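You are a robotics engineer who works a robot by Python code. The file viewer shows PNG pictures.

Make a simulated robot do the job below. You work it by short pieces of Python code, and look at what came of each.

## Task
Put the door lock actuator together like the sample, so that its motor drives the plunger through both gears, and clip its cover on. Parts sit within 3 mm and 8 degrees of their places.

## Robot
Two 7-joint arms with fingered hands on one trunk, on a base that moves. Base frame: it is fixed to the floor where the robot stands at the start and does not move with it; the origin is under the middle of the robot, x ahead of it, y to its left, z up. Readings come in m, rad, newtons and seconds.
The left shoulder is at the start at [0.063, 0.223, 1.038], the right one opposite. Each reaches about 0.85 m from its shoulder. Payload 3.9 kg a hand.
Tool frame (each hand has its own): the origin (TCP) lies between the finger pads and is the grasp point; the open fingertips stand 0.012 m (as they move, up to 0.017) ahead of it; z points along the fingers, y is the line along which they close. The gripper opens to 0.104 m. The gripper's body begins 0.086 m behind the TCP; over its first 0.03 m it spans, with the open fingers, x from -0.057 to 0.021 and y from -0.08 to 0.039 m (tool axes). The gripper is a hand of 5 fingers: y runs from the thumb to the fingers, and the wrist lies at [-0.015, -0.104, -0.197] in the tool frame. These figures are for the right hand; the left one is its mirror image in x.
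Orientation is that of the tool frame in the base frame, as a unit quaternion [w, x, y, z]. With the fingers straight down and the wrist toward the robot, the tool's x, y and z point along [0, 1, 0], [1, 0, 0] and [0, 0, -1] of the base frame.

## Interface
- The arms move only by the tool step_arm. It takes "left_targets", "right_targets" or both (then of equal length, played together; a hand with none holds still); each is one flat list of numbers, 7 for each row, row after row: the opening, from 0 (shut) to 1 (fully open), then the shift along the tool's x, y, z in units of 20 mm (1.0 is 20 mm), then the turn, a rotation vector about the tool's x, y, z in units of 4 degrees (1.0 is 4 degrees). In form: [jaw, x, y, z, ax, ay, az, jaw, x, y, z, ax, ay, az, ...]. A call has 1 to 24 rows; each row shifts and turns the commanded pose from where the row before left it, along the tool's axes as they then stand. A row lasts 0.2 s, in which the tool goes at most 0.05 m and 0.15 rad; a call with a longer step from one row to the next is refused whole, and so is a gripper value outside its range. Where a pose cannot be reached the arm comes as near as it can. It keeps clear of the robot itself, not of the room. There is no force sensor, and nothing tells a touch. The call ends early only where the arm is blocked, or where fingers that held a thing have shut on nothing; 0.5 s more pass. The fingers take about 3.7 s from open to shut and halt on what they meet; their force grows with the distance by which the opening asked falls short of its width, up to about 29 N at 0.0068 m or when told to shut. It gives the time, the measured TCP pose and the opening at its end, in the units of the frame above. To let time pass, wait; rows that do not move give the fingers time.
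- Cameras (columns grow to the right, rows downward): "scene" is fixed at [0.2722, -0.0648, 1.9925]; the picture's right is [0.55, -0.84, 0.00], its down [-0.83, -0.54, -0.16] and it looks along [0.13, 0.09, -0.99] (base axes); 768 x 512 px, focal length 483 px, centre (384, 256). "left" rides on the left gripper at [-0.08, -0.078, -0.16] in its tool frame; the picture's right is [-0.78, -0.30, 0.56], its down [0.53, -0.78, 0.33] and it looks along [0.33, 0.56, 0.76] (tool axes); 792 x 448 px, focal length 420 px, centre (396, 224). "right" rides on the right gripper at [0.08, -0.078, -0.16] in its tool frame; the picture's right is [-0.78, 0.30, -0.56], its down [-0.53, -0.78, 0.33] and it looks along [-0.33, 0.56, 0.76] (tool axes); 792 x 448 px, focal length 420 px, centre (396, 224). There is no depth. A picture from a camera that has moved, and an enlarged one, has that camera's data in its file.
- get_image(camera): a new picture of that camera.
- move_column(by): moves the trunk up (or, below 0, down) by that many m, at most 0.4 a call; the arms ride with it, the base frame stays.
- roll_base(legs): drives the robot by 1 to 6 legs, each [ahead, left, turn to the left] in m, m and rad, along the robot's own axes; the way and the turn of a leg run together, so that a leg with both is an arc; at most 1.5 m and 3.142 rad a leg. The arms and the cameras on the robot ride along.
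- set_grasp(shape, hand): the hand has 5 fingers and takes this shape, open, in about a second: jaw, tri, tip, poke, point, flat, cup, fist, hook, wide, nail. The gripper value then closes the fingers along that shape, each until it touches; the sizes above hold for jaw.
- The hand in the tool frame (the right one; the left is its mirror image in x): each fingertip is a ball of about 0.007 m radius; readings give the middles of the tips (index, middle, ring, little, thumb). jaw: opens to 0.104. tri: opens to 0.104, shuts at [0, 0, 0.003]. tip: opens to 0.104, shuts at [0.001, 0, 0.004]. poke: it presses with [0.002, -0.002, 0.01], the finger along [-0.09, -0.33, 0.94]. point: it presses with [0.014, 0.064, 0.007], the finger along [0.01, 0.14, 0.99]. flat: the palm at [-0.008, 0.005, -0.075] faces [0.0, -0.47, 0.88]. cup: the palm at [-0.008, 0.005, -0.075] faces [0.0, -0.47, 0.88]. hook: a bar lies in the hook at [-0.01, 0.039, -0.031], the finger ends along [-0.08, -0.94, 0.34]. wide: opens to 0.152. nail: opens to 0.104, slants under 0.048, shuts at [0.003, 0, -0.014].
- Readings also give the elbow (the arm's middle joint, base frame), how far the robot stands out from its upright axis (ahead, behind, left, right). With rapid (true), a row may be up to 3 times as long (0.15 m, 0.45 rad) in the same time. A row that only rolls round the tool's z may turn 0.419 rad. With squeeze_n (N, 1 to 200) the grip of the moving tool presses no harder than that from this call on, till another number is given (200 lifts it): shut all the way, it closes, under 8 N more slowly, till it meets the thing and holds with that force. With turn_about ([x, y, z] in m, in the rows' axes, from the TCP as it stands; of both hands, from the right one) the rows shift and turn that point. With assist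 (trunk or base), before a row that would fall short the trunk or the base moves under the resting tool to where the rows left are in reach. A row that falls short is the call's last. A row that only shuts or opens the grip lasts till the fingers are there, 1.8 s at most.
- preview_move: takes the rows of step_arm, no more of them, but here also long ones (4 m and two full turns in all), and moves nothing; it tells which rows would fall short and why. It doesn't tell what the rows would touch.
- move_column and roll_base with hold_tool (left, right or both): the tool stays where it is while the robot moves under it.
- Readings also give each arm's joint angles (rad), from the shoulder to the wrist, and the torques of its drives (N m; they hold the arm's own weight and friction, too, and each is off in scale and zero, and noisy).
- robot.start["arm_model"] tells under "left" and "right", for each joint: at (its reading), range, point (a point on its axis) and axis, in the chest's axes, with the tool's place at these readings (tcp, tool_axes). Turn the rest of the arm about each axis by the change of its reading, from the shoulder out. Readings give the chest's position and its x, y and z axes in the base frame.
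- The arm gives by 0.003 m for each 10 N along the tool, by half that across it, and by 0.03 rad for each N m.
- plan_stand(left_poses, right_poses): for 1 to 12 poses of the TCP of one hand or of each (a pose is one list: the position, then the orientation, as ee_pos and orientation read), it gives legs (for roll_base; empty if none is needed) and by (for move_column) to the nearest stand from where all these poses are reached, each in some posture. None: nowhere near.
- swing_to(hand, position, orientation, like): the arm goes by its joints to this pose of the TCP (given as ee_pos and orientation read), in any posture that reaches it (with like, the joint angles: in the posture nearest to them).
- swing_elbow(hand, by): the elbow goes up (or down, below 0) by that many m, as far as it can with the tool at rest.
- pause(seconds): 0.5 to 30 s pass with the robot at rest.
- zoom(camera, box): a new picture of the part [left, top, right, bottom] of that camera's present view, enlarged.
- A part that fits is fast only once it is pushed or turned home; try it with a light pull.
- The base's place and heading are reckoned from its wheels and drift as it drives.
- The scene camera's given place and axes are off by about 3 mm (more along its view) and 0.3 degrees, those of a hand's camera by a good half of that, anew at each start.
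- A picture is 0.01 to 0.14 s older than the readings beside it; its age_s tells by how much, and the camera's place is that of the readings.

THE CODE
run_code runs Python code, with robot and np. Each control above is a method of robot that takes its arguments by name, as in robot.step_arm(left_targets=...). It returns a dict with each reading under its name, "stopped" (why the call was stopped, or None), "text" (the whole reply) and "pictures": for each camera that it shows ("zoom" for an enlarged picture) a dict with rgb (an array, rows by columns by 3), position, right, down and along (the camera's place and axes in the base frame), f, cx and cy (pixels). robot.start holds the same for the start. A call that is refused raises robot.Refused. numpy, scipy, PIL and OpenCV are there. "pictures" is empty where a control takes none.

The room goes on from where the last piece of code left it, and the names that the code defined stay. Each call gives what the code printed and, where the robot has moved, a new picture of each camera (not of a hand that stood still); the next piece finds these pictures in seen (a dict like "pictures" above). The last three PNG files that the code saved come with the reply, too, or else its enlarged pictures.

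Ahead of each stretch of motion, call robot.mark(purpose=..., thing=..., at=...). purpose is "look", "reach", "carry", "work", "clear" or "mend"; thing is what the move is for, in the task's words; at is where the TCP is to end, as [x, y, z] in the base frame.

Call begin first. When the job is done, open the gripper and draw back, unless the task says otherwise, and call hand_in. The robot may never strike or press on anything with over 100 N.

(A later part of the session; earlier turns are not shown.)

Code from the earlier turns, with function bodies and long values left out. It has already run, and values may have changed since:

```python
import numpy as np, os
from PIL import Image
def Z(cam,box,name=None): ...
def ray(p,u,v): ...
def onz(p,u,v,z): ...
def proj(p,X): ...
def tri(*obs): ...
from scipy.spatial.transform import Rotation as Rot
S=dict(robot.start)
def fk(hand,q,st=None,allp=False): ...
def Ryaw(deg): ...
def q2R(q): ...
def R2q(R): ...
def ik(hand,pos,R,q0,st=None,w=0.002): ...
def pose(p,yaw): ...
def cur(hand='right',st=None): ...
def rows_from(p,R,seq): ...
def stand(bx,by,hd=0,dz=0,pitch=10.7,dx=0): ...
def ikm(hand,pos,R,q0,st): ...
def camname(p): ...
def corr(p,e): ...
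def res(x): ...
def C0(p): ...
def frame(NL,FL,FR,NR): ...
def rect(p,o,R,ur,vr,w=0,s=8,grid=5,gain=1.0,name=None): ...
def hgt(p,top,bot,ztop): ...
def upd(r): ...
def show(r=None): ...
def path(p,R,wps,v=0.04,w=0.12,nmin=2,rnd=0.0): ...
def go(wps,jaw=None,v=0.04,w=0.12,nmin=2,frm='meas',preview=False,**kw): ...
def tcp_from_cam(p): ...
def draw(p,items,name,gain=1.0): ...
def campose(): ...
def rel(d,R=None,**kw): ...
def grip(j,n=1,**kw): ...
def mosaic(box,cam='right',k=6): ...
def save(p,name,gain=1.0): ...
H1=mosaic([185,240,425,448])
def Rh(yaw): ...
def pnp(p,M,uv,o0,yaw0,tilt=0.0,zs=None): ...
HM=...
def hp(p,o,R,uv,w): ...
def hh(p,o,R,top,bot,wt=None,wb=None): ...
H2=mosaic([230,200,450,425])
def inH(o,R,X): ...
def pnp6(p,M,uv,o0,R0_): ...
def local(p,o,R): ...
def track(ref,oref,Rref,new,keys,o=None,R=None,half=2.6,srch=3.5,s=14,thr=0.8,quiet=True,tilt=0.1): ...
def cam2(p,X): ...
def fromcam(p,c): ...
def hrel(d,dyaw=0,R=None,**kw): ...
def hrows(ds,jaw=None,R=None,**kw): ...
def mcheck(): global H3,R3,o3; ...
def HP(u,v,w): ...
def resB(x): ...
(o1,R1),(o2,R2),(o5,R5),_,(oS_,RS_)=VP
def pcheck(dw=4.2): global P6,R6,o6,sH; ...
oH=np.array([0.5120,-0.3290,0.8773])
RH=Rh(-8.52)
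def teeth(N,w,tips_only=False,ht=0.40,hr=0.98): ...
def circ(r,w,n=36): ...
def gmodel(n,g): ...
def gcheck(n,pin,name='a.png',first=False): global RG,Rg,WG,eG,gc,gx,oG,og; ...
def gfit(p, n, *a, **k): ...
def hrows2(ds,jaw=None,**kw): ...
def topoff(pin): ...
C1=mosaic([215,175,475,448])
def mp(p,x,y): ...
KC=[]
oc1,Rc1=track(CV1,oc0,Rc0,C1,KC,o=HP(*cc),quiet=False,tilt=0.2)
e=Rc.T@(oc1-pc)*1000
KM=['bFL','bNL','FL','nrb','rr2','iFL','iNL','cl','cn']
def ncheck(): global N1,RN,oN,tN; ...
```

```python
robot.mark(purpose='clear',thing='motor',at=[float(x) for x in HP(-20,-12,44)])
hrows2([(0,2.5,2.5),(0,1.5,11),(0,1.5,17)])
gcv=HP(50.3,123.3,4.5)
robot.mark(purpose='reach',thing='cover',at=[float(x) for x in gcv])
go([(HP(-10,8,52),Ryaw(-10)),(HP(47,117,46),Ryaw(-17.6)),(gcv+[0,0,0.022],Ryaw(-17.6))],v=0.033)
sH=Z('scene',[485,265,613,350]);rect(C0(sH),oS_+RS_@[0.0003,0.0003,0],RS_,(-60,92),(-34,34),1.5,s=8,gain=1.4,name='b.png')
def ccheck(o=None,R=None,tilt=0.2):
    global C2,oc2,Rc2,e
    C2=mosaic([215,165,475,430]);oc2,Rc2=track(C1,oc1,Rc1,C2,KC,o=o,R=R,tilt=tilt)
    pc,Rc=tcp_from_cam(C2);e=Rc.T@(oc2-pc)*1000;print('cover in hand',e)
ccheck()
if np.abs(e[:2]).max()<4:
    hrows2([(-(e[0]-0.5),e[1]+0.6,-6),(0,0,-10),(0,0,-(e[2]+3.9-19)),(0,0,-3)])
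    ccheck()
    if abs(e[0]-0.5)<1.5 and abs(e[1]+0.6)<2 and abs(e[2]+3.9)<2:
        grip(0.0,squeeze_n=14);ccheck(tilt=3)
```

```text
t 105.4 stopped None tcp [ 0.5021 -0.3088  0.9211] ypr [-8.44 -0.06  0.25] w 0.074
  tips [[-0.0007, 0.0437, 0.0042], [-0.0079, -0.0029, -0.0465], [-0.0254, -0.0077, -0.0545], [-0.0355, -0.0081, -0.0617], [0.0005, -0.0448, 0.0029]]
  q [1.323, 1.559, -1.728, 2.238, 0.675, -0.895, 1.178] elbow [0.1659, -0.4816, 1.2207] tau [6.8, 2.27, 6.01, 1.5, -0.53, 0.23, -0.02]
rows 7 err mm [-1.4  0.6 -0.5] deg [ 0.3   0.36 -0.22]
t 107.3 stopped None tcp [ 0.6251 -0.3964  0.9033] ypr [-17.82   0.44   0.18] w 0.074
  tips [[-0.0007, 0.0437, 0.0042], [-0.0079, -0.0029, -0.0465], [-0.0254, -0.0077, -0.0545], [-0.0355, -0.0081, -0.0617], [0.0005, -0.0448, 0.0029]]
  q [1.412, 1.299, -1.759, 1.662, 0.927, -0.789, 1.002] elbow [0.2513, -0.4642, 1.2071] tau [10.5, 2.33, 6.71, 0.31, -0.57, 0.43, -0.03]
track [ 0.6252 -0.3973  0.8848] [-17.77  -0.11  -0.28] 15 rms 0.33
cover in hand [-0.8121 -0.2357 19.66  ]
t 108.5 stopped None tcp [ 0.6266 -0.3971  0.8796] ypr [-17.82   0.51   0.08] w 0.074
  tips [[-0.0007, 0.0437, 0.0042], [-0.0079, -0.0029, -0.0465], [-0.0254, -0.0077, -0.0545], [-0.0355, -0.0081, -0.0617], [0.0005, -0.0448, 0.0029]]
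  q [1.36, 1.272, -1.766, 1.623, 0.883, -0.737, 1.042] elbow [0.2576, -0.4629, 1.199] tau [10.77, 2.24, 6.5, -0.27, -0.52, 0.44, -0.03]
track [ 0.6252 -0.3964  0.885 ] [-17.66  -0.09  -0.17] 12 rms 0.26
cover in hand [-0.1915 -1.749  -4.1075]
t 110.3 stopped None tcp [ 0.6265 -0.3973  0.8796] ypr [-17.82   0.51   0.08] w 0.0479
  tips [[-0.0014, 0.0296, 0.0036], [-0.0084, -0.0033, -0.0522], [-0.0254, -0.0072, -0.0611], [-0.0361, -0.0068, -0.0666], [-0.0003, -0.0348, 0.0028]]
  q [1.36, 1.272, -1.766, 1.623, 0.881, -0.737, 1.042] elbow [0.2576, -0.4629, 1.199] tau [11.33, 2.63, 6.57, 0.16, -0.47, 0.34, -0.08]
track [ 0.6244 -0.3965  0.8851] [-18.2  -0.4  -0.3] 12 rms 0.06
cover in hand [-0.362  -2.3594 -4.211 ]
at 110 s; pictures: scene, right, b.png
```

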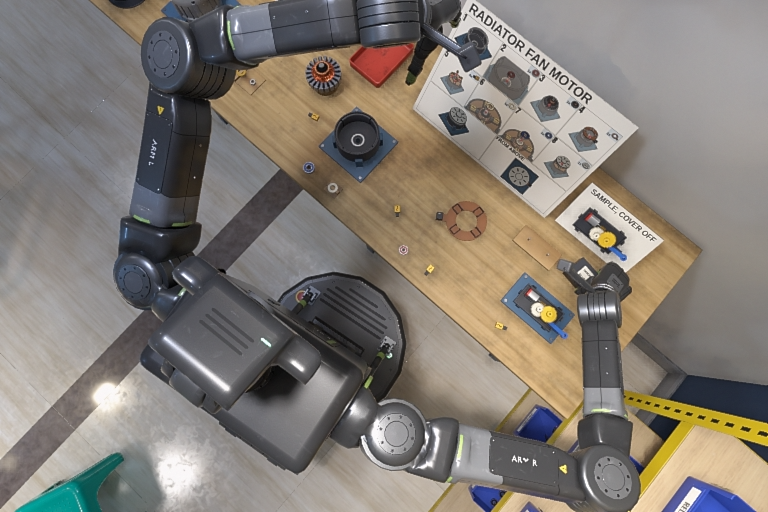

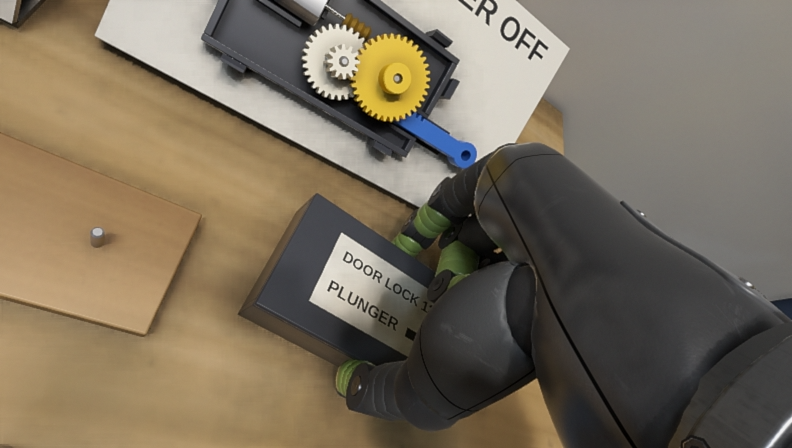

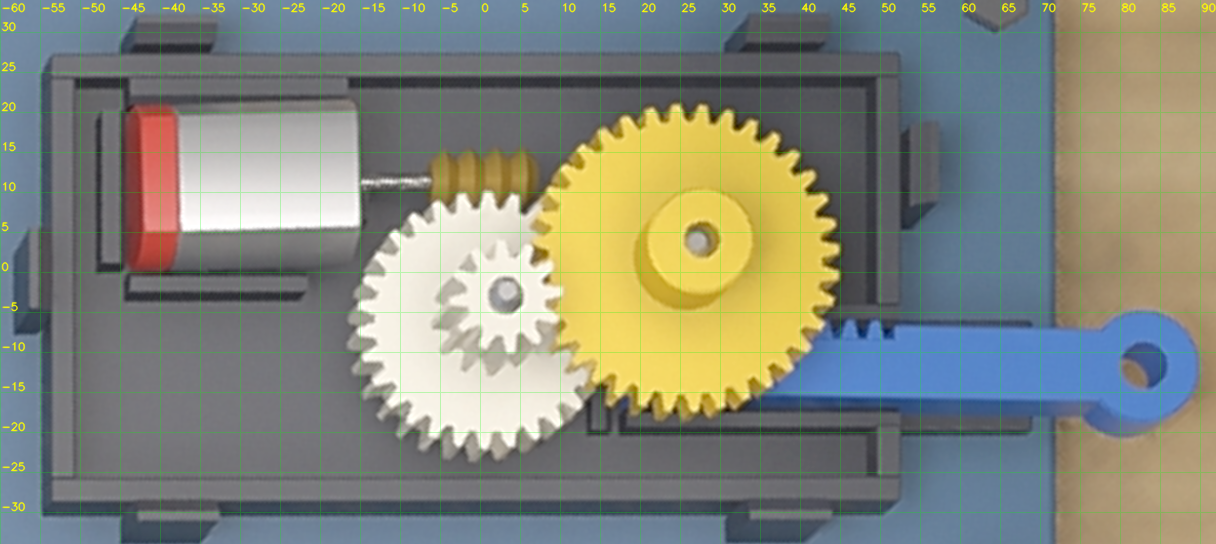

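```python
robot.mark(purpose='carry',thing='cover',at=[float(x) for x in HP(0,2.3,20.4)])
def camR(p):return np.array([p['right'],p['down'],p['along']]).T
def ortho(R):u,_,vt=np.linalg.svd(R);return u@vt
cvc=cam2(C2,oc2);cvR=ortho(camR(C2)).T@Rc2
def cover_now(box=[150,120,475,448]):
    global C3,oc3,Rc3,cvc,cvR,e
    C3=mosaic(box);Rg_=ortho(camR(C3))@cvR
    oc3,Rc3=track(C1,oc1,Rc1,C3,KC,o=fromcam(C3,cvc),R=Rg_,tilt=5)
    cvc=cam2(C3,oc3);cvR=ortho(camR(C3)).T@Rc3
    pc,Rc=tcp_from_cam(C3);e=Rc.T@(oc3-pc)*1000;print('cover in hand',e)
hrows2([(0,0,6),(0,0,14)])
cover_now([215,165,475,430])
dR=Rot.from_matrix(RH@Rot.from_rotvec(np.radians([-0.3,-0.3,0])).as_matrix()@Rc3.T);print(np.degrees(dR.as_rotvec()))
if np.abs(np.degrees(dR.as_rotvec()[:2])).max()<5 and abs(e[2]+4.2)<2:
    p,R=cur();Rt=dR.as_matrix()@R;tcp=HP(0,0,24.5+25)-Rt@e/1000
    Rmid=Rot.from_rotvec(dR.as_rotvec()*0.3).as_matrix()@R
    go([(HP(42,104,56),Rmid),(tcp+RH@np.array([2,5,14])/1000,Rt),(tcp,Rt)],v=0.024)
    cover_now();save(C3,'a.png',1.5)
```

```text
t 111.2 stopped None tcp [ 0.6262 -0.3983  0.9011] ypr [-17.82   0.51   0.08] w 0.0478
  tips [[-0.0014, 0.0296, 0.0036], [-0.008, -0.0016, -0.0583], [-0.0254, -0.0062, -0.0653], [-0.0377, -0.0044, -0.0704], [0.0005, -0.0361, 0.0035]]
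  q [1.393, 1.295, -1.744, 1.651, 0.923, -0.784, 0.998] elbow [0.2513, -0.461, 1.2047] tau [11.47, 1.93, 6.9, -0.22, -0.43, 0.41, -0.1]
track [ 0.6251 -0.3962  0.9062] [-18.32  -0.58  -0.59] 12 rms 0.05
cover in hand [-0.3941 -2.4444 -4.0836]
[ 0.2224 -0.3398  9.7993]
rows 9 err mm [-0.9 -2.2 -2. ] deg [-0.34 -0.42  0.15]
t 113.5 stopped None tcp [ 0.5136 -0.3311  0.9207] ypr [-7.87 -0.24  0.1 ] w 0.0482
  tips [[-0.0001, 0.0291, 0.0039], [-0.008, -0.0016, -0.0583], [-0.0253, -0.004, -0.0655], [-0.0377, -0.0044, -0.0704], [-0.0013, -0.0359, 0.0029]]
  q [1.34, 1.567, -1.731, 2.161, 0.737, -0.836, 1.086] elbow [0.1676, -0.4789, 1.2227] tau [6.68, 2.25, 6.11, 0.76, -0.47, 0.42, -0.11]
track [ 0.5129 -0.33    0.9262] [-6.59  0.15 -0.79] 12 rms 0.06
cover in hand [-0.7589 -2.6764 -4.4091]
at 113 s; pictures: scene, right, a.png
```

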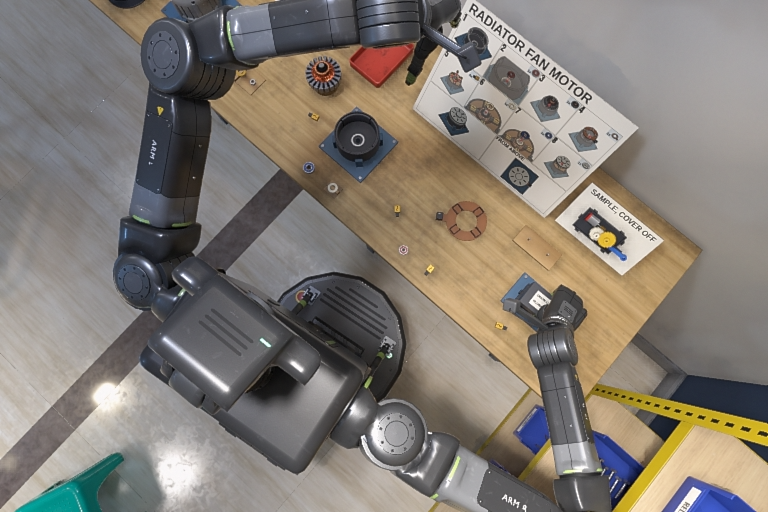

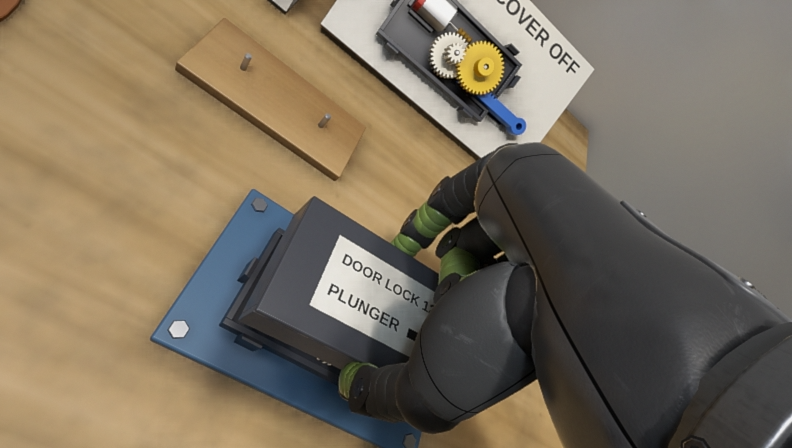

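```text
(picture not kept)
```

```python
ob8={'bFL':(647,496),'bNL':(171,1232),'FL':(762,633),'NL':(432,1198),'cl':(511,947),'cn':(491,1309),'bNR':(1534,1892)}
o8,R8=pnp(C3,[HM[k] for k in ob8],list(ob8.values()),oH,-8.5,0.15);C8=C3
HM['pFL']=tuple(hp(C8,o8,R8,(609,406),-8.7));HM['cnr']=tuple(hp(C8,o8,R8,(603,1363),-8.8))
KH=['bFL','bNL','bNR','cl','cn','pFL','cnr']
def cover_rel(fresh=True):
    global ec,ac,o9,R9,tC
    if fresh:cover_now([150,120,475,448])
    o9,R9=track(C8,o8,R8,C3,KH,o=oH,thr=0.7)
    ec=inH(o9,R9,oc3);ac=np.degrees(Rot.from_matrix(R9.T@Rc3).as_rotvec())-[-0.35,-0.3,0];tC=inH(o9,R9,tcp_from_cam(C3)[0])
    print('COVER label centre',ec.round(2),'angles',ac.round(2),'tcp',tC.round(2))
cover_rel(False)
assert np.abs(ec[:2]).max()<3
hrows2([(0.3-ec[0],-ec[1],-2.5,-ac[0],-ac[1],-ac[2]),(0,0,-6),(0,0,-(ec[2]-24.5-7.5-11.5)),(0,0,-3),(0,0,0)])
cover_rel()
save(Z('right',[190,190,440,400]),'a.png',1.5)
```

```text
pnp [ 0.5158 -0.3285  0.874 ] [-8.12  0.24  0.11] res [-1.4  0.1 -1.5 -0.7 -0.4  0.3  0.6 -1.1  0.7  1.2  1.9 -0.2 -0.   0.6]
track [ 0.5158 -0.3285  0.874 ] [-8.14  0.08  0.11] 7 rms 0.45
COVER label centre [ 1.79 -2.52 52.18] angles [ 0.42 -0.6   1.55] tcp [ 1.02  0.16 47.78]
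t 114.8 stopped None tcp [ 0.5158 -0.3267  0.9016] ypr [-9.41  0.21  0.63] w 0.0482
  tips [[-0.0001, 0.0291, 0.0039], [-0.008, -0.0016, -0.0583], [-0.0253, -0.004, -0.0655], [-0.0377, -0.0044, -0.0704], [-0.0001, -0.036, 0.0029]]
  q [1.302, 1.529, -1.751, 2.131, 0.674, -0.82, 1.169] elbow [0.1791, -0.4803, 1.2158] tau [6.39, 2.62, 5.77, 0.8, -0.66, 0.43, -0.03]
track [ 0.514  -0.3278  0.9067] [-9.36 -0.16  0.34] 12 rms 0.06
cover in hand [-0.1683 -2.886  -4.4023]
track [ 0.5141 -0.3289  0.8742] [-8.14  0.09  0.14] 7 rms 0.55
COVER label centre [-1.18 -0.27 32.49] angles [ 0.1   0.5  -1.22] tcp [-1.31  2.6  28.08]
at 115 s; pictures: scene, right, a.png
```

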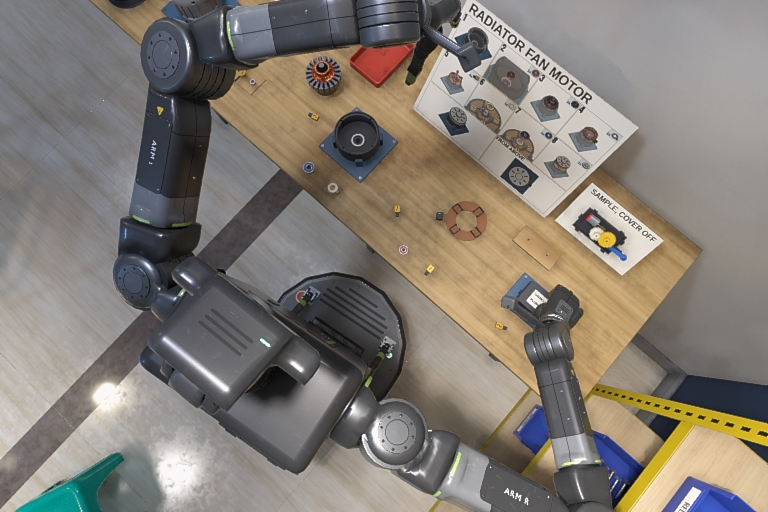

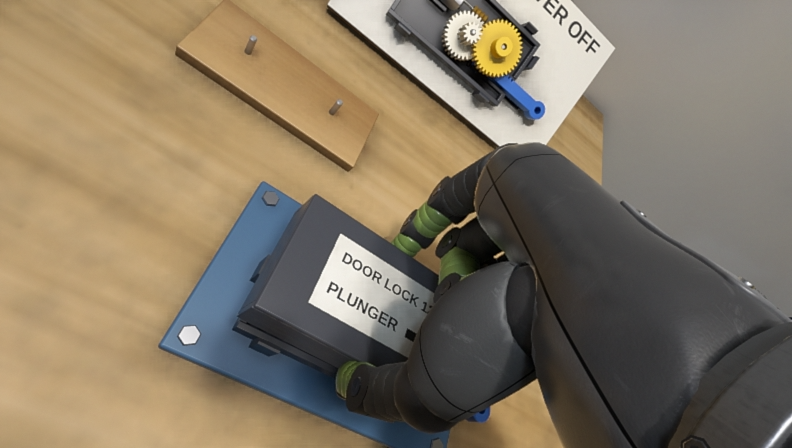

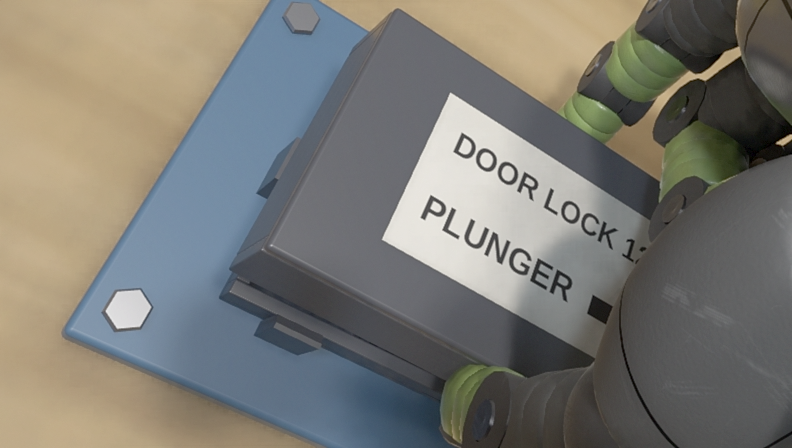

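```python
print(C8['rgb'].shape)
o8,R8=pnp(C8,[HM[k] for k in ob8],np.array(list(ob8.values()))*1968/1932,oH,-8.5,0.15)
track(H1,o1,R1,C8,['bFL','bNL','cl','cn'],o=o8)
HM['pFL']=tuple(hp(C8,o8,R8,np.array((609,406))*1968/1932,-8.7));HM['cnr']=tuple(hp(C8,o8,R8,np.array((603,1363))*1968/1932,-8.8))
cover_rel(False)
sH=Z('scene',[485,265,613,350])
def cviews():
    sH=Z('scene',[485,265,613,350]);oo=oS_+RS_@[0.0003,0.0003,0]
    Image.fromarray(np.vstack([np.hstack([rect(C3,o9,R9,(-62,0),(-36,34),w,s=9,gain=1.7),rect(C0(sH),oo,RS_,(-62,0),(-36,34),w,s=9,gain=1.7)]) for w in(ec[2],ec[2]-24.5)])).save('a.png')
cviews()
```

```text
(1968, 1950, 3)
pnp [ 0.5133 -0.3291  0.8781] [-8.29  0.1  -0.13] res [-1.3 -0.1 -1.6  0.1 -0.5 -0.4  0.8 -0.8  1.1  0.5  2.1  0.1 -0.8  0.6]
track [ 0.5133 -0.3291  0.878 ] [-8.38 -0.    0.  ] 4 rms 0.21
track [ 0.5119 -0.3296  0.8778] [-8.3   0.03  0.01] 6 rms 1.57
COVER label centre [-2.04  1.86 28.97] angles [ 0.16  0.63 -1.06] tcp [-2.19  4.73 24.55]
at 115 s; pictures: a.png
```

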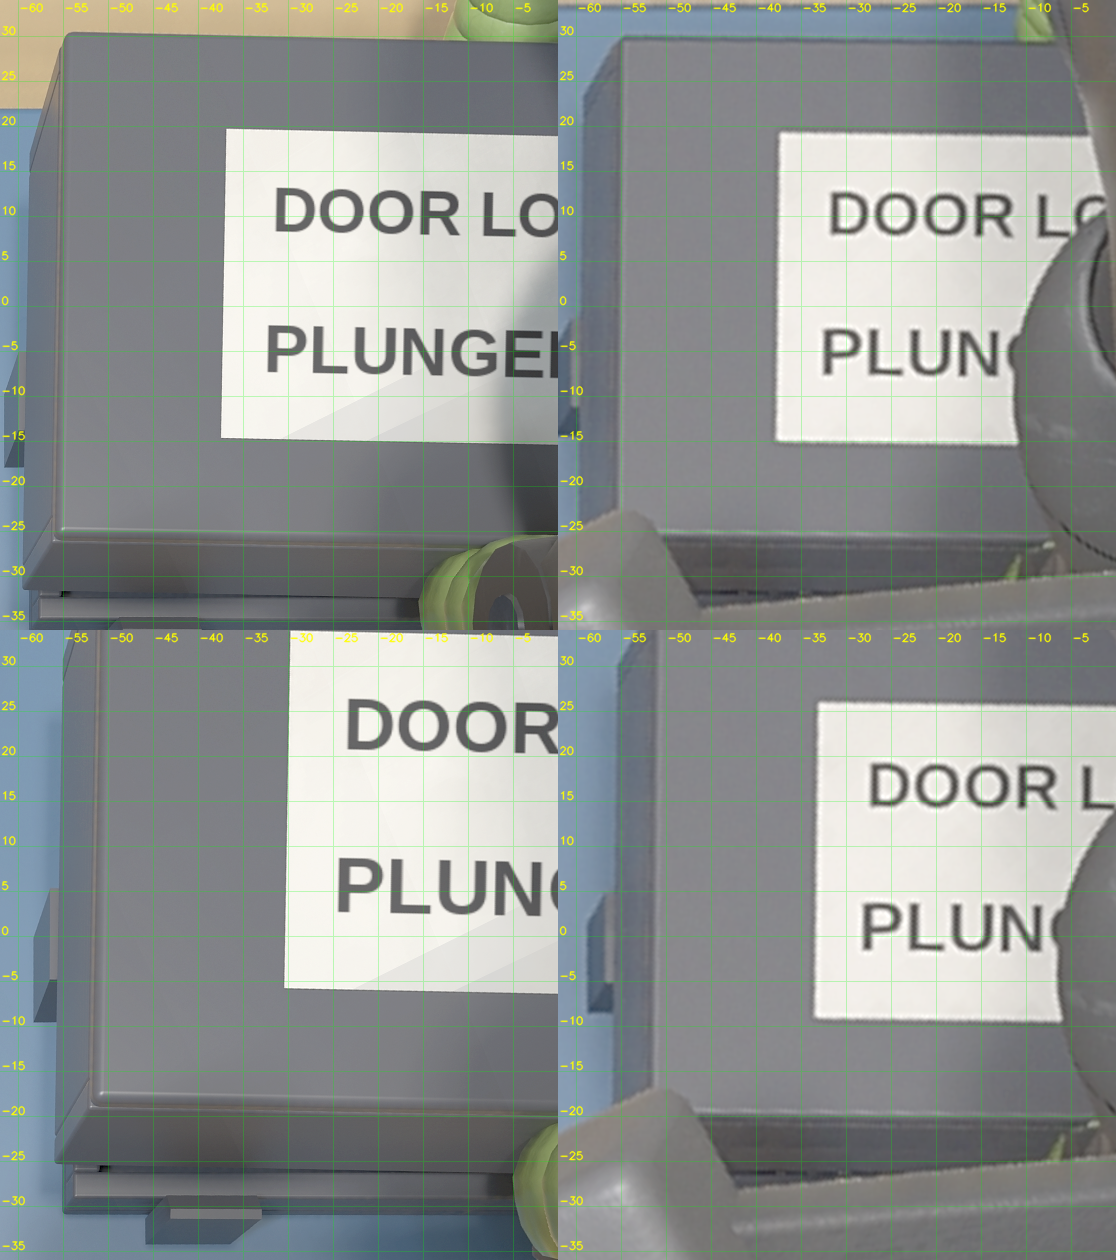

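```python
hrows2([(2.35,-1.7,-0.6,-0.1,-0.4,0.6),(0,0,-0.8),(0,0,0)]);cover_rel()
if abs(ec[0]-0.3)<1.2 and abs(ec[1])<1.2 and abs(ac[2])<1.5:
    hrows2([(0.8*(0.3-ec[0]),-0.8*ec[1],-1.0,0,0,-0.7*ac[2]),(0,0,-(ec[2]-24.5-1.0)),(0,0,0)]);cover_rel()
cviews()
```

```text
t 115.6 stopped None tcp [ 0.5147 -0.3298  0.8998] ypr [-8.92  0.21  0.63] w 0.0482
  tips [[-0.0001, 0.0291, 0.0039], [-0.008, -0.0016, -0.0583], [-0.0253, -0.004, -0.0655], [-0.0377, -0.0044, -0.0704], [-0.0001, -0.036, 0.0029]]
  q [1.297, 1.536, -1.752, 2.129, 0.672, -0.805, 1.159] elbow [0.1742, -0.4801, 1.2185] tau [6.3, 2.66, 5.83, 1.73, -0.51, 0.42, 0.01]
track [ 0.5129 -0.3285  0.9033] [-9.04 -0.19  0.18] 12 rms 0.05
cover in hand [-0.1288 -2.9643 -4.4607]
track [ 0.5126 -0.3285  0.876 ] [-8.31  0.03  0.01] 6 rms 1.94
COVER label centre [-0.06  0.24 27.27] angles [ 0.13  0.47 -0.74] tcp [-0.2   3.19 22.8 ]
t 116.3 stopped None tcp [ 0.5149 -0.3296  0.8964] ypr [-8.44  0.2   0.47] w 0.0483
  tips [[-0.0001, 0.0291, 0.0039], [-0.008, -0.0016, -0.0583], [-0.0253, -0.004, -0.0655], [-0.0377, -0.0044, -0.0704], [-0.0001, -0.036, 0.0029]]
  q [1.293, 1.536, -1.754, 2.122, 0.672, -0.792, 1.148] elbow [0.1742, -0.4801, 1.2185] tau [5.31, 3.25, 5.02, 0.8, -0.33, 0.33, -0.1]
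track [ 0.5117 -0.33    0.9026] [-8.51 -0.12 -0.33] 12 rms 0.05
cover in hand [-0.0496 -2.9384 -4.7453]
track [ 0.5118 -0.3301  0.8767] [-8.33  0.03  0.01] 6 rms 1.95
COVER label centre [-0.1  -0.11 25.83] angles [ 0.19 -0.04 -0.18] tcp [-0.2   2.82 21.07]
at 116 s; pictures: scene, right, a.png
```

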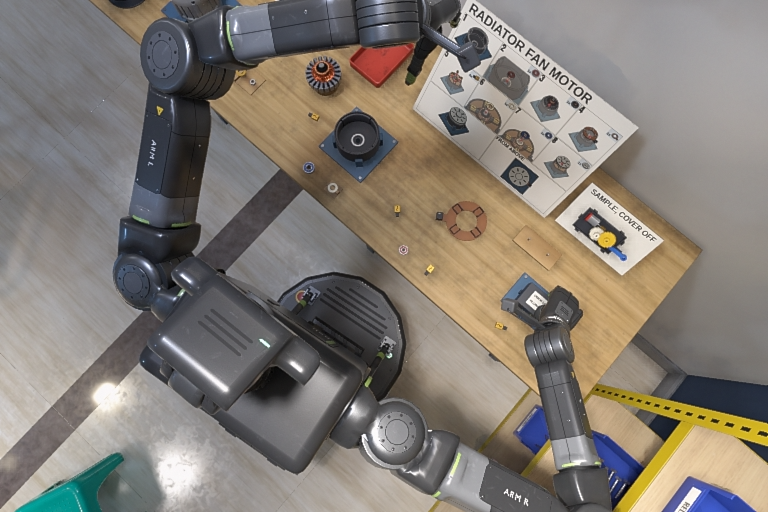

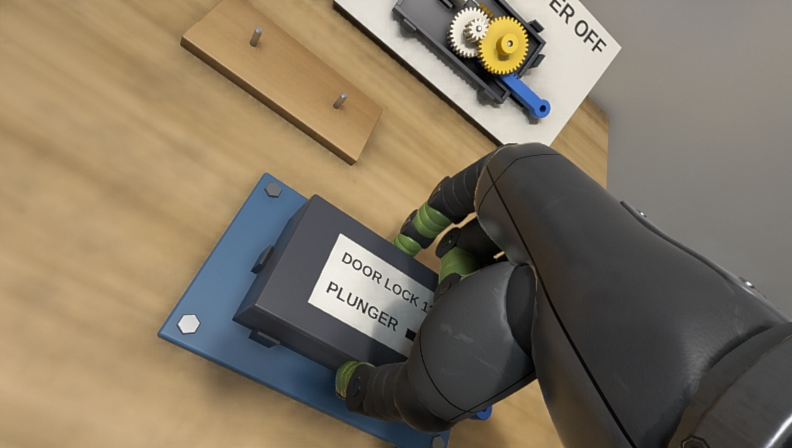

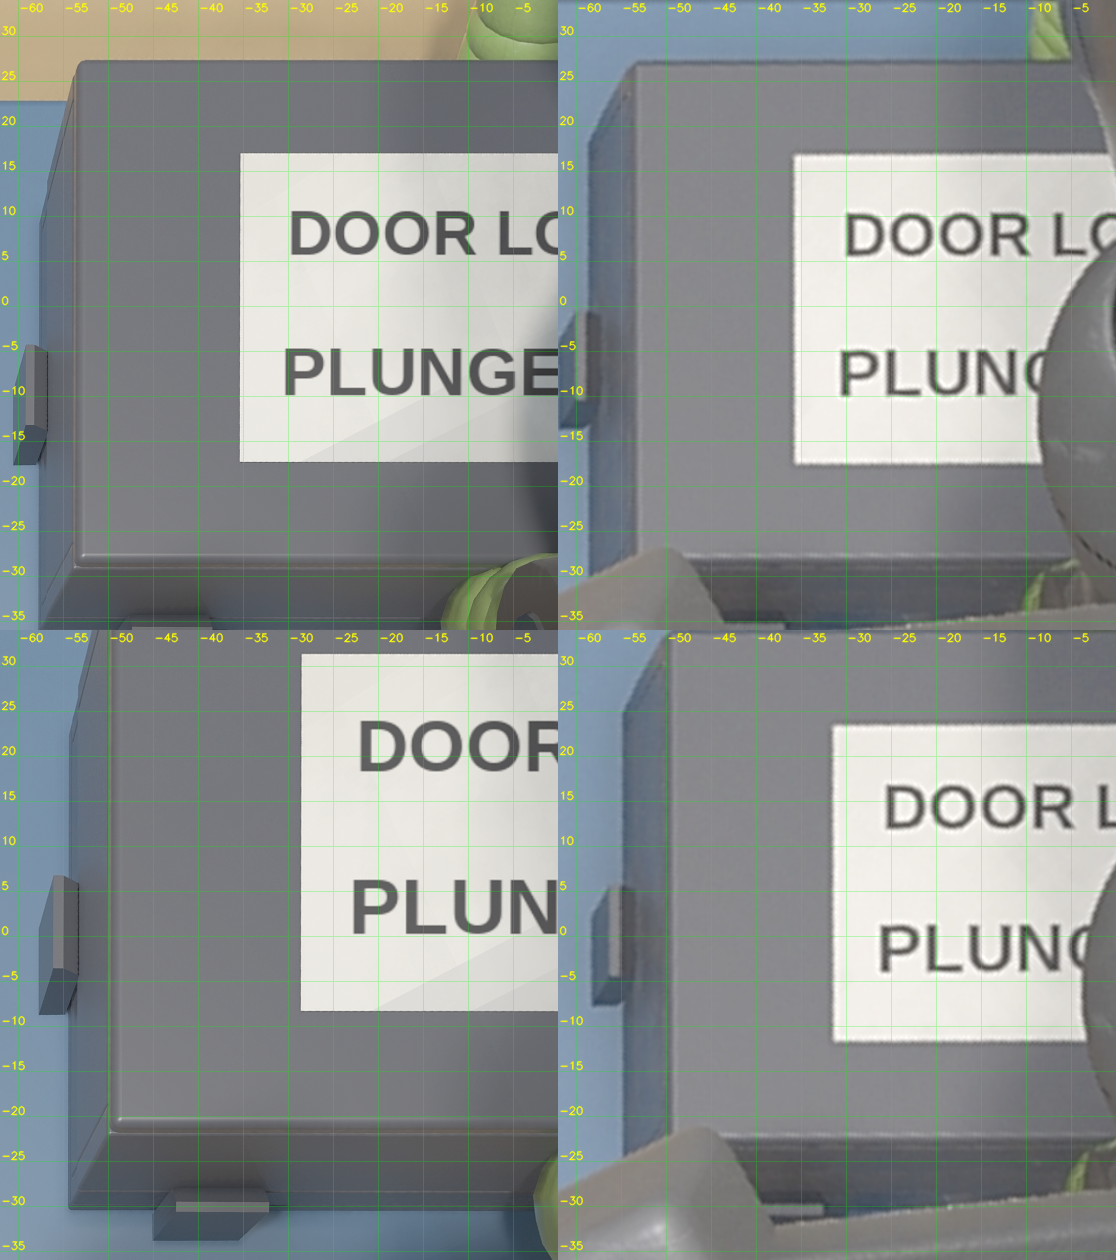

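```python
robot.mark(purpose='work',thing='cover',at=[float(x) for x in HP(0,2.8,19.5)])
tau0=np.array([6.35,2.7,5.85,1.1,-0.56,0.42,-0.03])
def force(t0=None):
    q=np.array(S['right_joint angles']);p0=fk('right',q)[0]
    J=np.array([(fk('right',q+np.eye(7)[i]*1e-5)[0]-p0)/1e-5 for i in range(7)])
    sg=np.array([.45,.5,.25,.35,.09,.09,.05]);d=np.array(S['right_joint torques'])-(tau0 if t0 is None else t0)
    F=np.linalg.lstsq(-J/sg[:,None],d/sg,rcond=None)[0];print('force on hand',(RH.T@F).round(1));return F
def seam():
    p=Z('right',[215,285,347,360]);return (255*(p['rgb']/255.)**(1/1.8)).astype(np.uint8)
force();s0=seam()
hrows2([(0,0,-2),(0,0,-2),(0,0,0)],squeeze_n=22);cover_rel();force();s1=seam()
Image.fromarray(np.vstack([s0,s1])).save('a.png')
```

```text
force on hand [-0.1  0.7  1.8]
t 117.0 stopped None tcp [ 0.5142 -0.3289  0.8951] ypr [-8.44 -0.04  0.57] w 0.0469
  tips [[-0.0001, 0.0291, 0.0039], [-0.008, -0.0016, -0.0583], [-0.0253, -0.004, -0.0655], [-0.0377, -0.0044, -0.0704], [0.0005, -0.0351, 0.0035]]
  q [1.288, 1.532, -1.756, 2.121, 0.661, -0.791, 1.159] elbow [0.1777, -0.4808, 1.2138] tau [3.28, 1.36, 3.23, 1.17, -0.05, 0.43, -0.05]
track [ 0.5125 -0.3292  0.9002] [-8.5  -0.19 -0.25] 12 rms 0.06
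cover in hand [-0.3615 -2.6664 -5.1331]
track [ 0.5124 -0.3289  0.8754] [-8.38  0.03  0.01] 6 rms 2.25
COVER label centre [ 0.27  0.17 24.77] angles [ 0.13  0.04 -0.12] tcp [-0.14  2.83 19.63]
force on hand [ 1.9 -1.1  8.7]
at 117 s; pictures: scene, a.png
```

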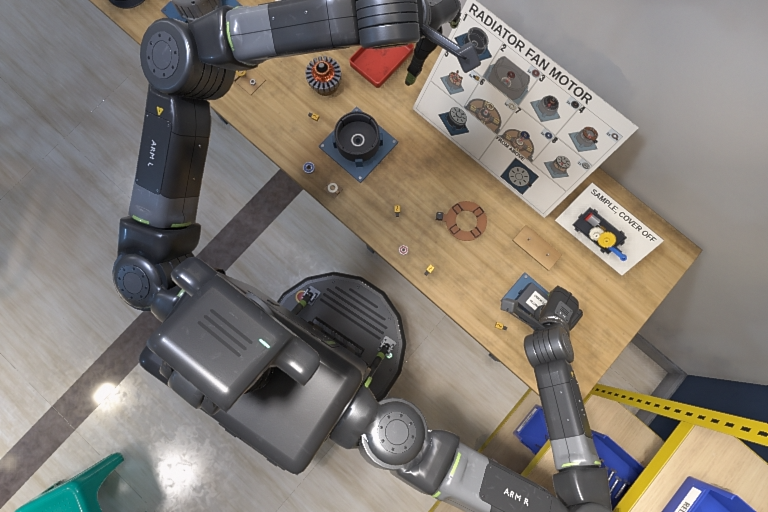

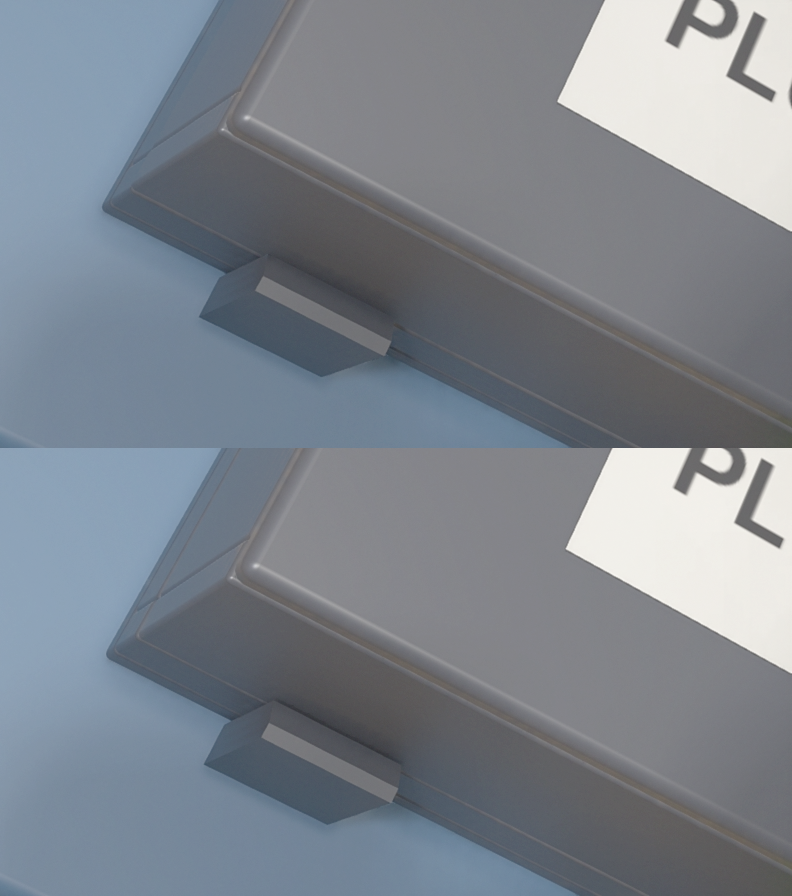

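```python
hrows2([(0,0,-2),(0,0,-2),(0,0,0)]);cover_rel();force();s0=seam()
hrows2([(0,0,4),(0,0,3.2),(0,0,2.0),(0,0,0),(0,0,0)]);cover_rel();force();s1=seam()
Image.fromarray(np.vstack([s0,s1])).save('a.png')
```

```text
t 117.8 stopped None tcp [ 0.5147 -0.3304  0.8966] ypr [-8.44 -0.11  0.66] w 0.0466
  tips [[-0.0001, 0.0291, 0.0039], [-0.008, -0.0016, -0.0583], [-0.0253, -0.004, -0.0655], [-0.0377, -0.0044, -0.0704], [0.0005, -0.0351, 0.0035]]
  q [1.283, 1.532, -1.756, 2.117, 0.654, -0.784, 1.164] elbow [0.1777, -0.4808, 1.2138] tau [0.14, 1.35, 0.4, 0.54, 0.55, 0.04, -0.22]
track [ 0.5117 -0.3288  0.9016] [-8.54 -0.26 -0.3 ] 12 rms 0.06
cover in hand [-0.4378 -2.5904 -5.8253]
track [ 0.5116 -0.3285  0.8767] [-8.42  0.02  0.  ] 6 rms 2.25
COVER label centre [ 0.23  0.15 24.92] angles [ 0.06 -0.   -0.13] tcp [-0.25  2.75 19.11]
force on hand [ 1.9 -0.2 15.9]
t 119.0 stopped None tcp [ 0.5135 -0.3305  0.8966] ypr [-8.51  0.28  0.55] w 0.0461
  tips [[-0.0001, 0.0291, 0.0039], [-0.008, -0.0016, -0.0583], [-0.0253, -0.004, -0.0655], [-0.0377, -0.0044, -0.0704], [0.0005, -0.0351, 0.0035]]
  q [1.286, 1.536, -1.749, 2.122, 0.672, -0.794, 1.152] elbow [0.173, -0.4787, 1.2166] tau [6.82, 3.07, 6.17, 1.14, -0.58, 0.42, -0.11]
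track [ 0.5122 -0.329   0.9023] [-8.57 -0.22 -0.37] 12 rms 0.05
cover in hand [ 0.0471 -2.753  -4.4636]
track [ 0.5121 -0.3287  0.8773] [-8.45  0.03  0.01] 6 rms 2.03
COVER label centre [ 0.2   0.15 24.94] angles [ 0.1  -0.08 -0.12] tcp [ 0.21  2.88 20.46]
force on hand [-0.4  0.8 -1.7]
at 119 s; pictures: scene, a.png
```

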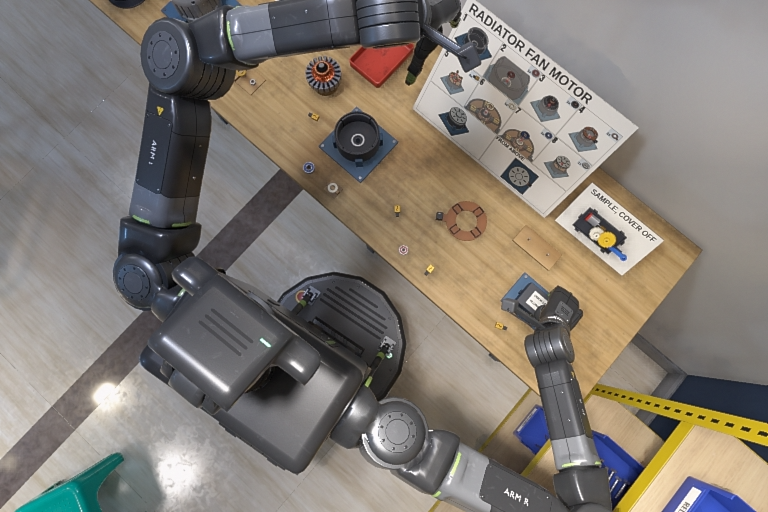

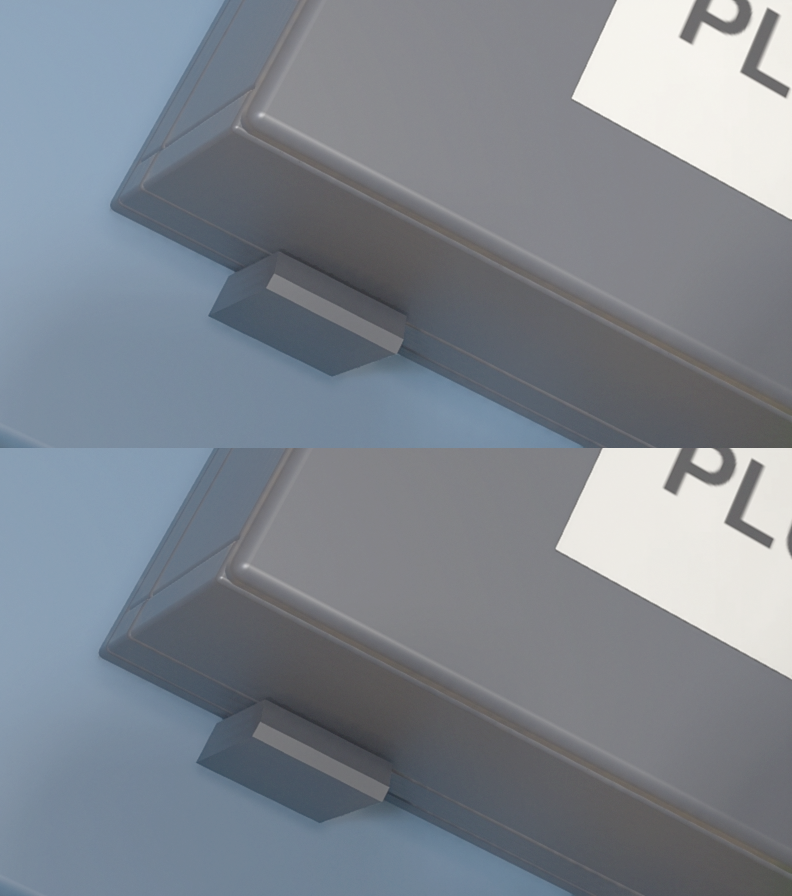

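```python
cover_rel(); force()
hrows2([(0,0,2),(0,0,0),(0,0,0)]);cover_rel();force()
```

```text
track [ 0.5122 -0.329   0.9023] [-8.57 -0.22 -0.37] 12 rms 0.05
cover in hand [ 0.0457 -2.7512 -4.4602]
track [ 0.5121 -0.3287  0.8773] [-8.45  0.03  0.01] 6 rms 2.04
COVER label centre [ 0.2   0.15 24.94] angles [ 0.1  -0.08 -0.12] tcp [ 0.21  2.88 20.46]
force on hand [-0.4  0.8 -1.7]
t 119.7 stopped None tcp [ 0.5131 -0.3305  0.897 ] ypr [-8.51  0.28  0.55] w 0.0455
  tips [[-0.0001, 0.0291, 0.0039], [-0.008, -0.0016, -0.0583], [-0.0253, -0.004, -0.0655], [-0.0377, -0.0044, -0.0704], [0.0005, -0.0351, 0.0035]]
  q [1.286, 1.538, -1.747, 2.128, 0.672, -0.796, 1.15] elbow [0.173, -0.4787, 1.2166] tau [7.56, 2.53, 7.22, 1.84, -0.68, 0.78, 0.04]
track [ 0.5122 -0.3289  0.9023] [-8.57 -0.22 -0.36] 12 rms 0.06
cover in hand [ 0.0806 -2.3498 -4.0855]
track [ 0.5121 -0.3287  0.8774] [-8.45  0.03  0.01] 6 rms 2.12
COVER label centre [ 0.19  0.14 24.94] angles [ 0.11 -0.07 -0.13] tcp [ 0.24  2.47 20.84]
force on hand [ 0.9  0.3 -3.9]
at 120 s; pictures: scene, 1112_zoom.png, 1113_zoom.png, 1114_zoom.png
```

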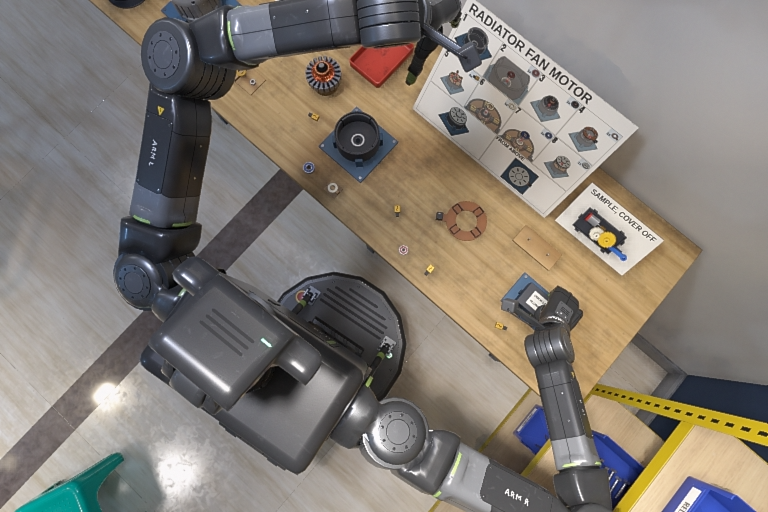

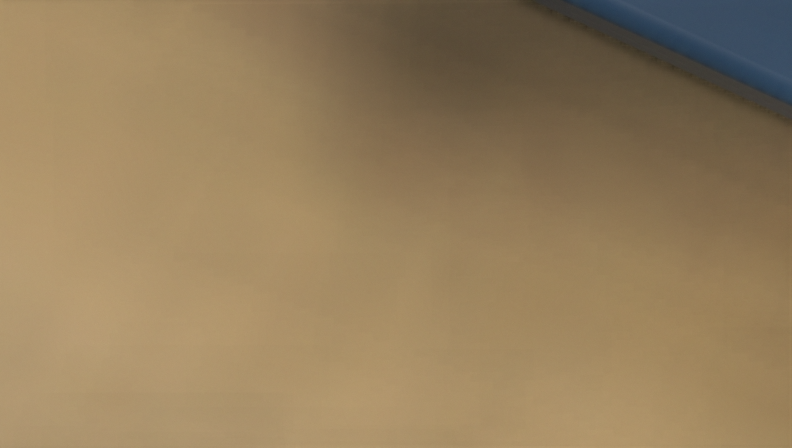

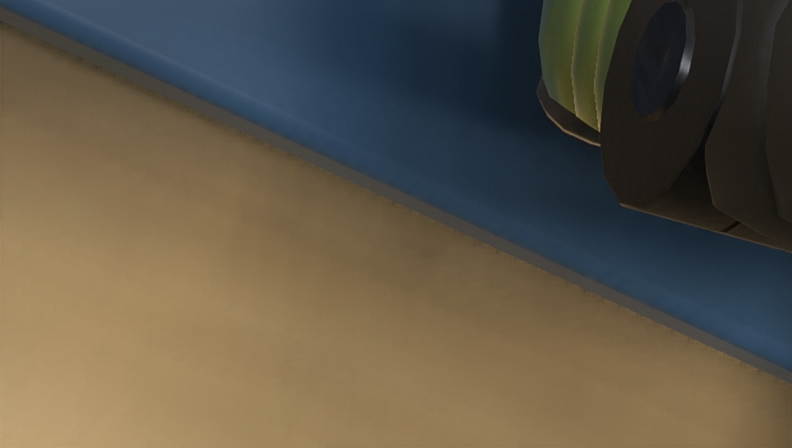

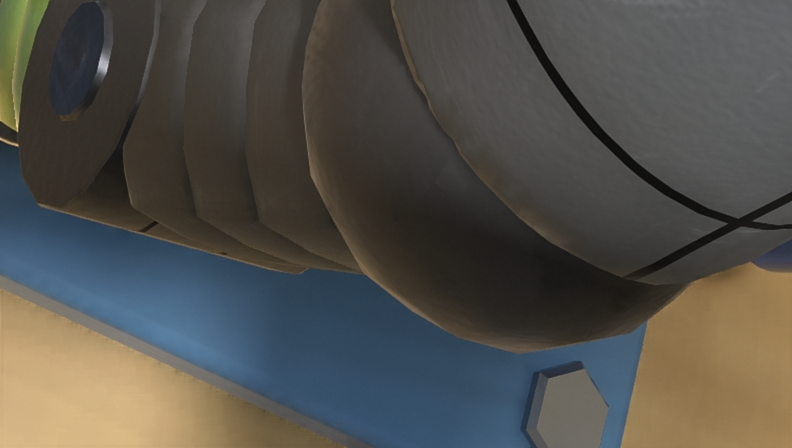

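```python
import inspect
end=HP(0,-40,160)
robot.mark(purpose='clear',thing='cover',at=[float(x) for x in end])
hrows2([(0,0,-2.5)])
grip(0.72)
cover_rel()
```

```text
t 120.2 stopped None tcp [ 0.5134 -0.3305  0.8968] ypr [-8.51  0.12  0.56] w 0.0455
  tips [[-0.0001, 0.0291, 0.0039], [-0.008, -0.0016, -0.0583], [-0.0253, -0.004, -0.0655], [-0.0377, -0.0044, -0.0704], [0.0005, -0.0351, 0.0035]]
  q [1.285, 1.534, -1.747, 2.122, 0.672, -0.794, 1.15] elbow [0.1774, -0.4786, 1.2166] tau [7.27, 1.89, 6.82, 1.46, -0.57, 0.97, 0.0]
t 121.8 stopped None tcp [ 0.5137 -0.3288  0.8968] ypr [-8.44  0.12  0.56] w 0.0777
  tips [[-0.0005, 0.0439, 0.0036], [-0.0083, -0.0039, -0.0479], [-0.0252, -0.0073, -0.0575], [-0.0372, -0.0072, -0.0643], [0.0001, -0.0466, 0.0032]]
  q [1.285, 1.534, -1.747, 2.122, 0.672, -0.792, 1.15] elbow [0.1774, -0.4786, 1.2166] tau [6.58, 3.64, 5.96, 1.17, -0.55, 0.35, -0.06]
track [ 0.5122 -0.329   0.9023] [-8.58 -0.21 -0.36] 11 rms 0.05
cover in hand [-0.6253 -3.3717 -4.4146]
track [ 0.5121 -0.3288  0.8774] [-8.44  0.03  0.01] 6 rms 2.0
COVER label centre [ 0.2   0.15 24.92] angles [ 0.11 -0.06 -0.13] tcp [-0.46  3.5  20.5 ]
at 122 s; pictures: scene, right, 1131_zoom.png, 1132_zoom.png, 1133_zoom.png
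```

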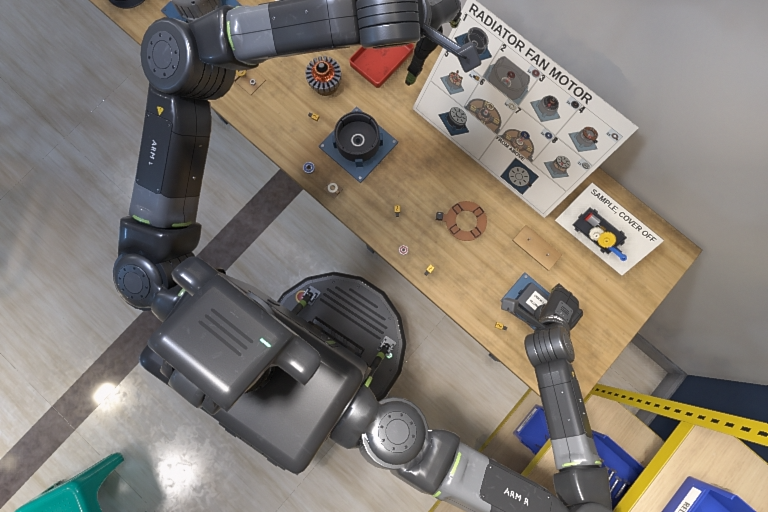

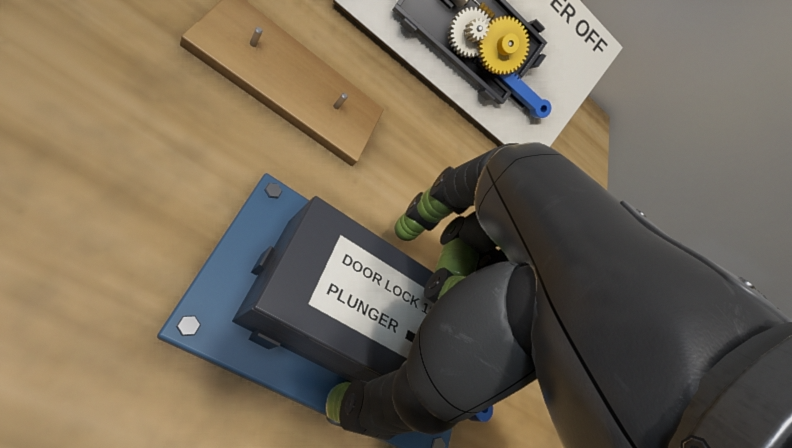

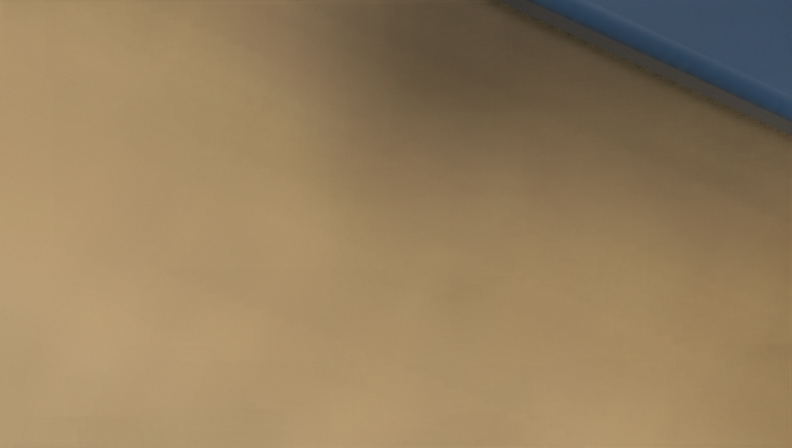

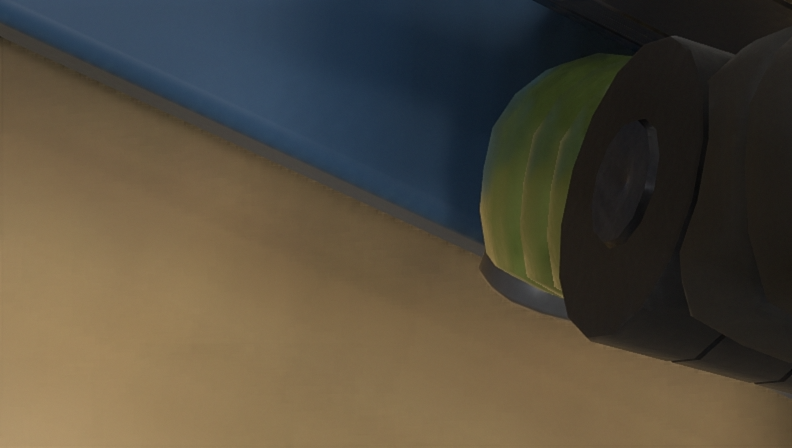

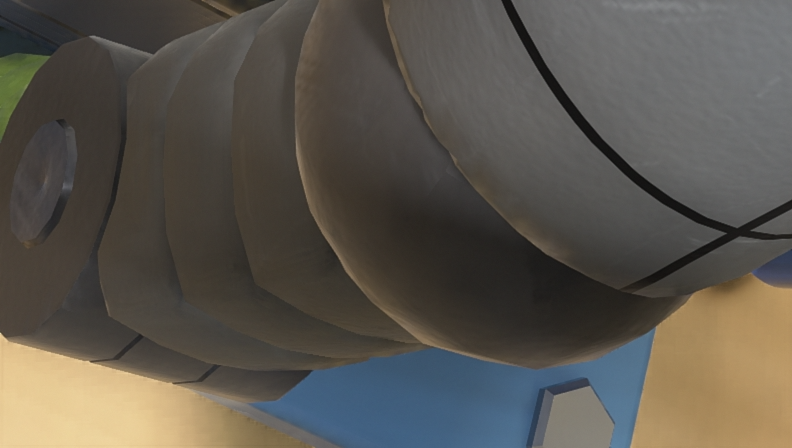

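```python
go([(HP(0,3,60),Ryaw(-8.5)),(HP(0,-40,160),Ryaw(-8.5))])
sH=Z('scene',[485,265,613,350])
try:
    rect(C0(sH),oS_+RS_@[0.0003,0.0003,0],RS_,(-60,92),(-34,34),3.3,s=8,gain=1.4,name='a.png')
except Exception as e: print(e)
save(sH,'b.png',1.3)
```

```text
rows 6 err mm [ 1.3  0.8 -0.4] deg [0.02 0.32 0.06]
t 123.5 stopped None tcp [ 0.4737 -0.3223  1.0369] ypr [-8.44  0.32 -0.02] w 0.0777
  tips [[-0.0005, 0.0439, 0.0036], [-0.0076, -0.0036, -0.0465], [-0.0245, -0.0072, -0.0552], [-0.0372, -0.0079, -0.0615], [0.0001, -0.0466, 0.0032]]
  q [1.611, 1.738, -1.562, 2.36, 1.122, -1.152, 0.859] elbow [0.1123, -0.4787, 1.2257] tau [3.87, -1.12, 5.88, -0.5, -0.59, 0.46, -0.02]
at 124 s; pictures: scene, right, a.png, b.png
```

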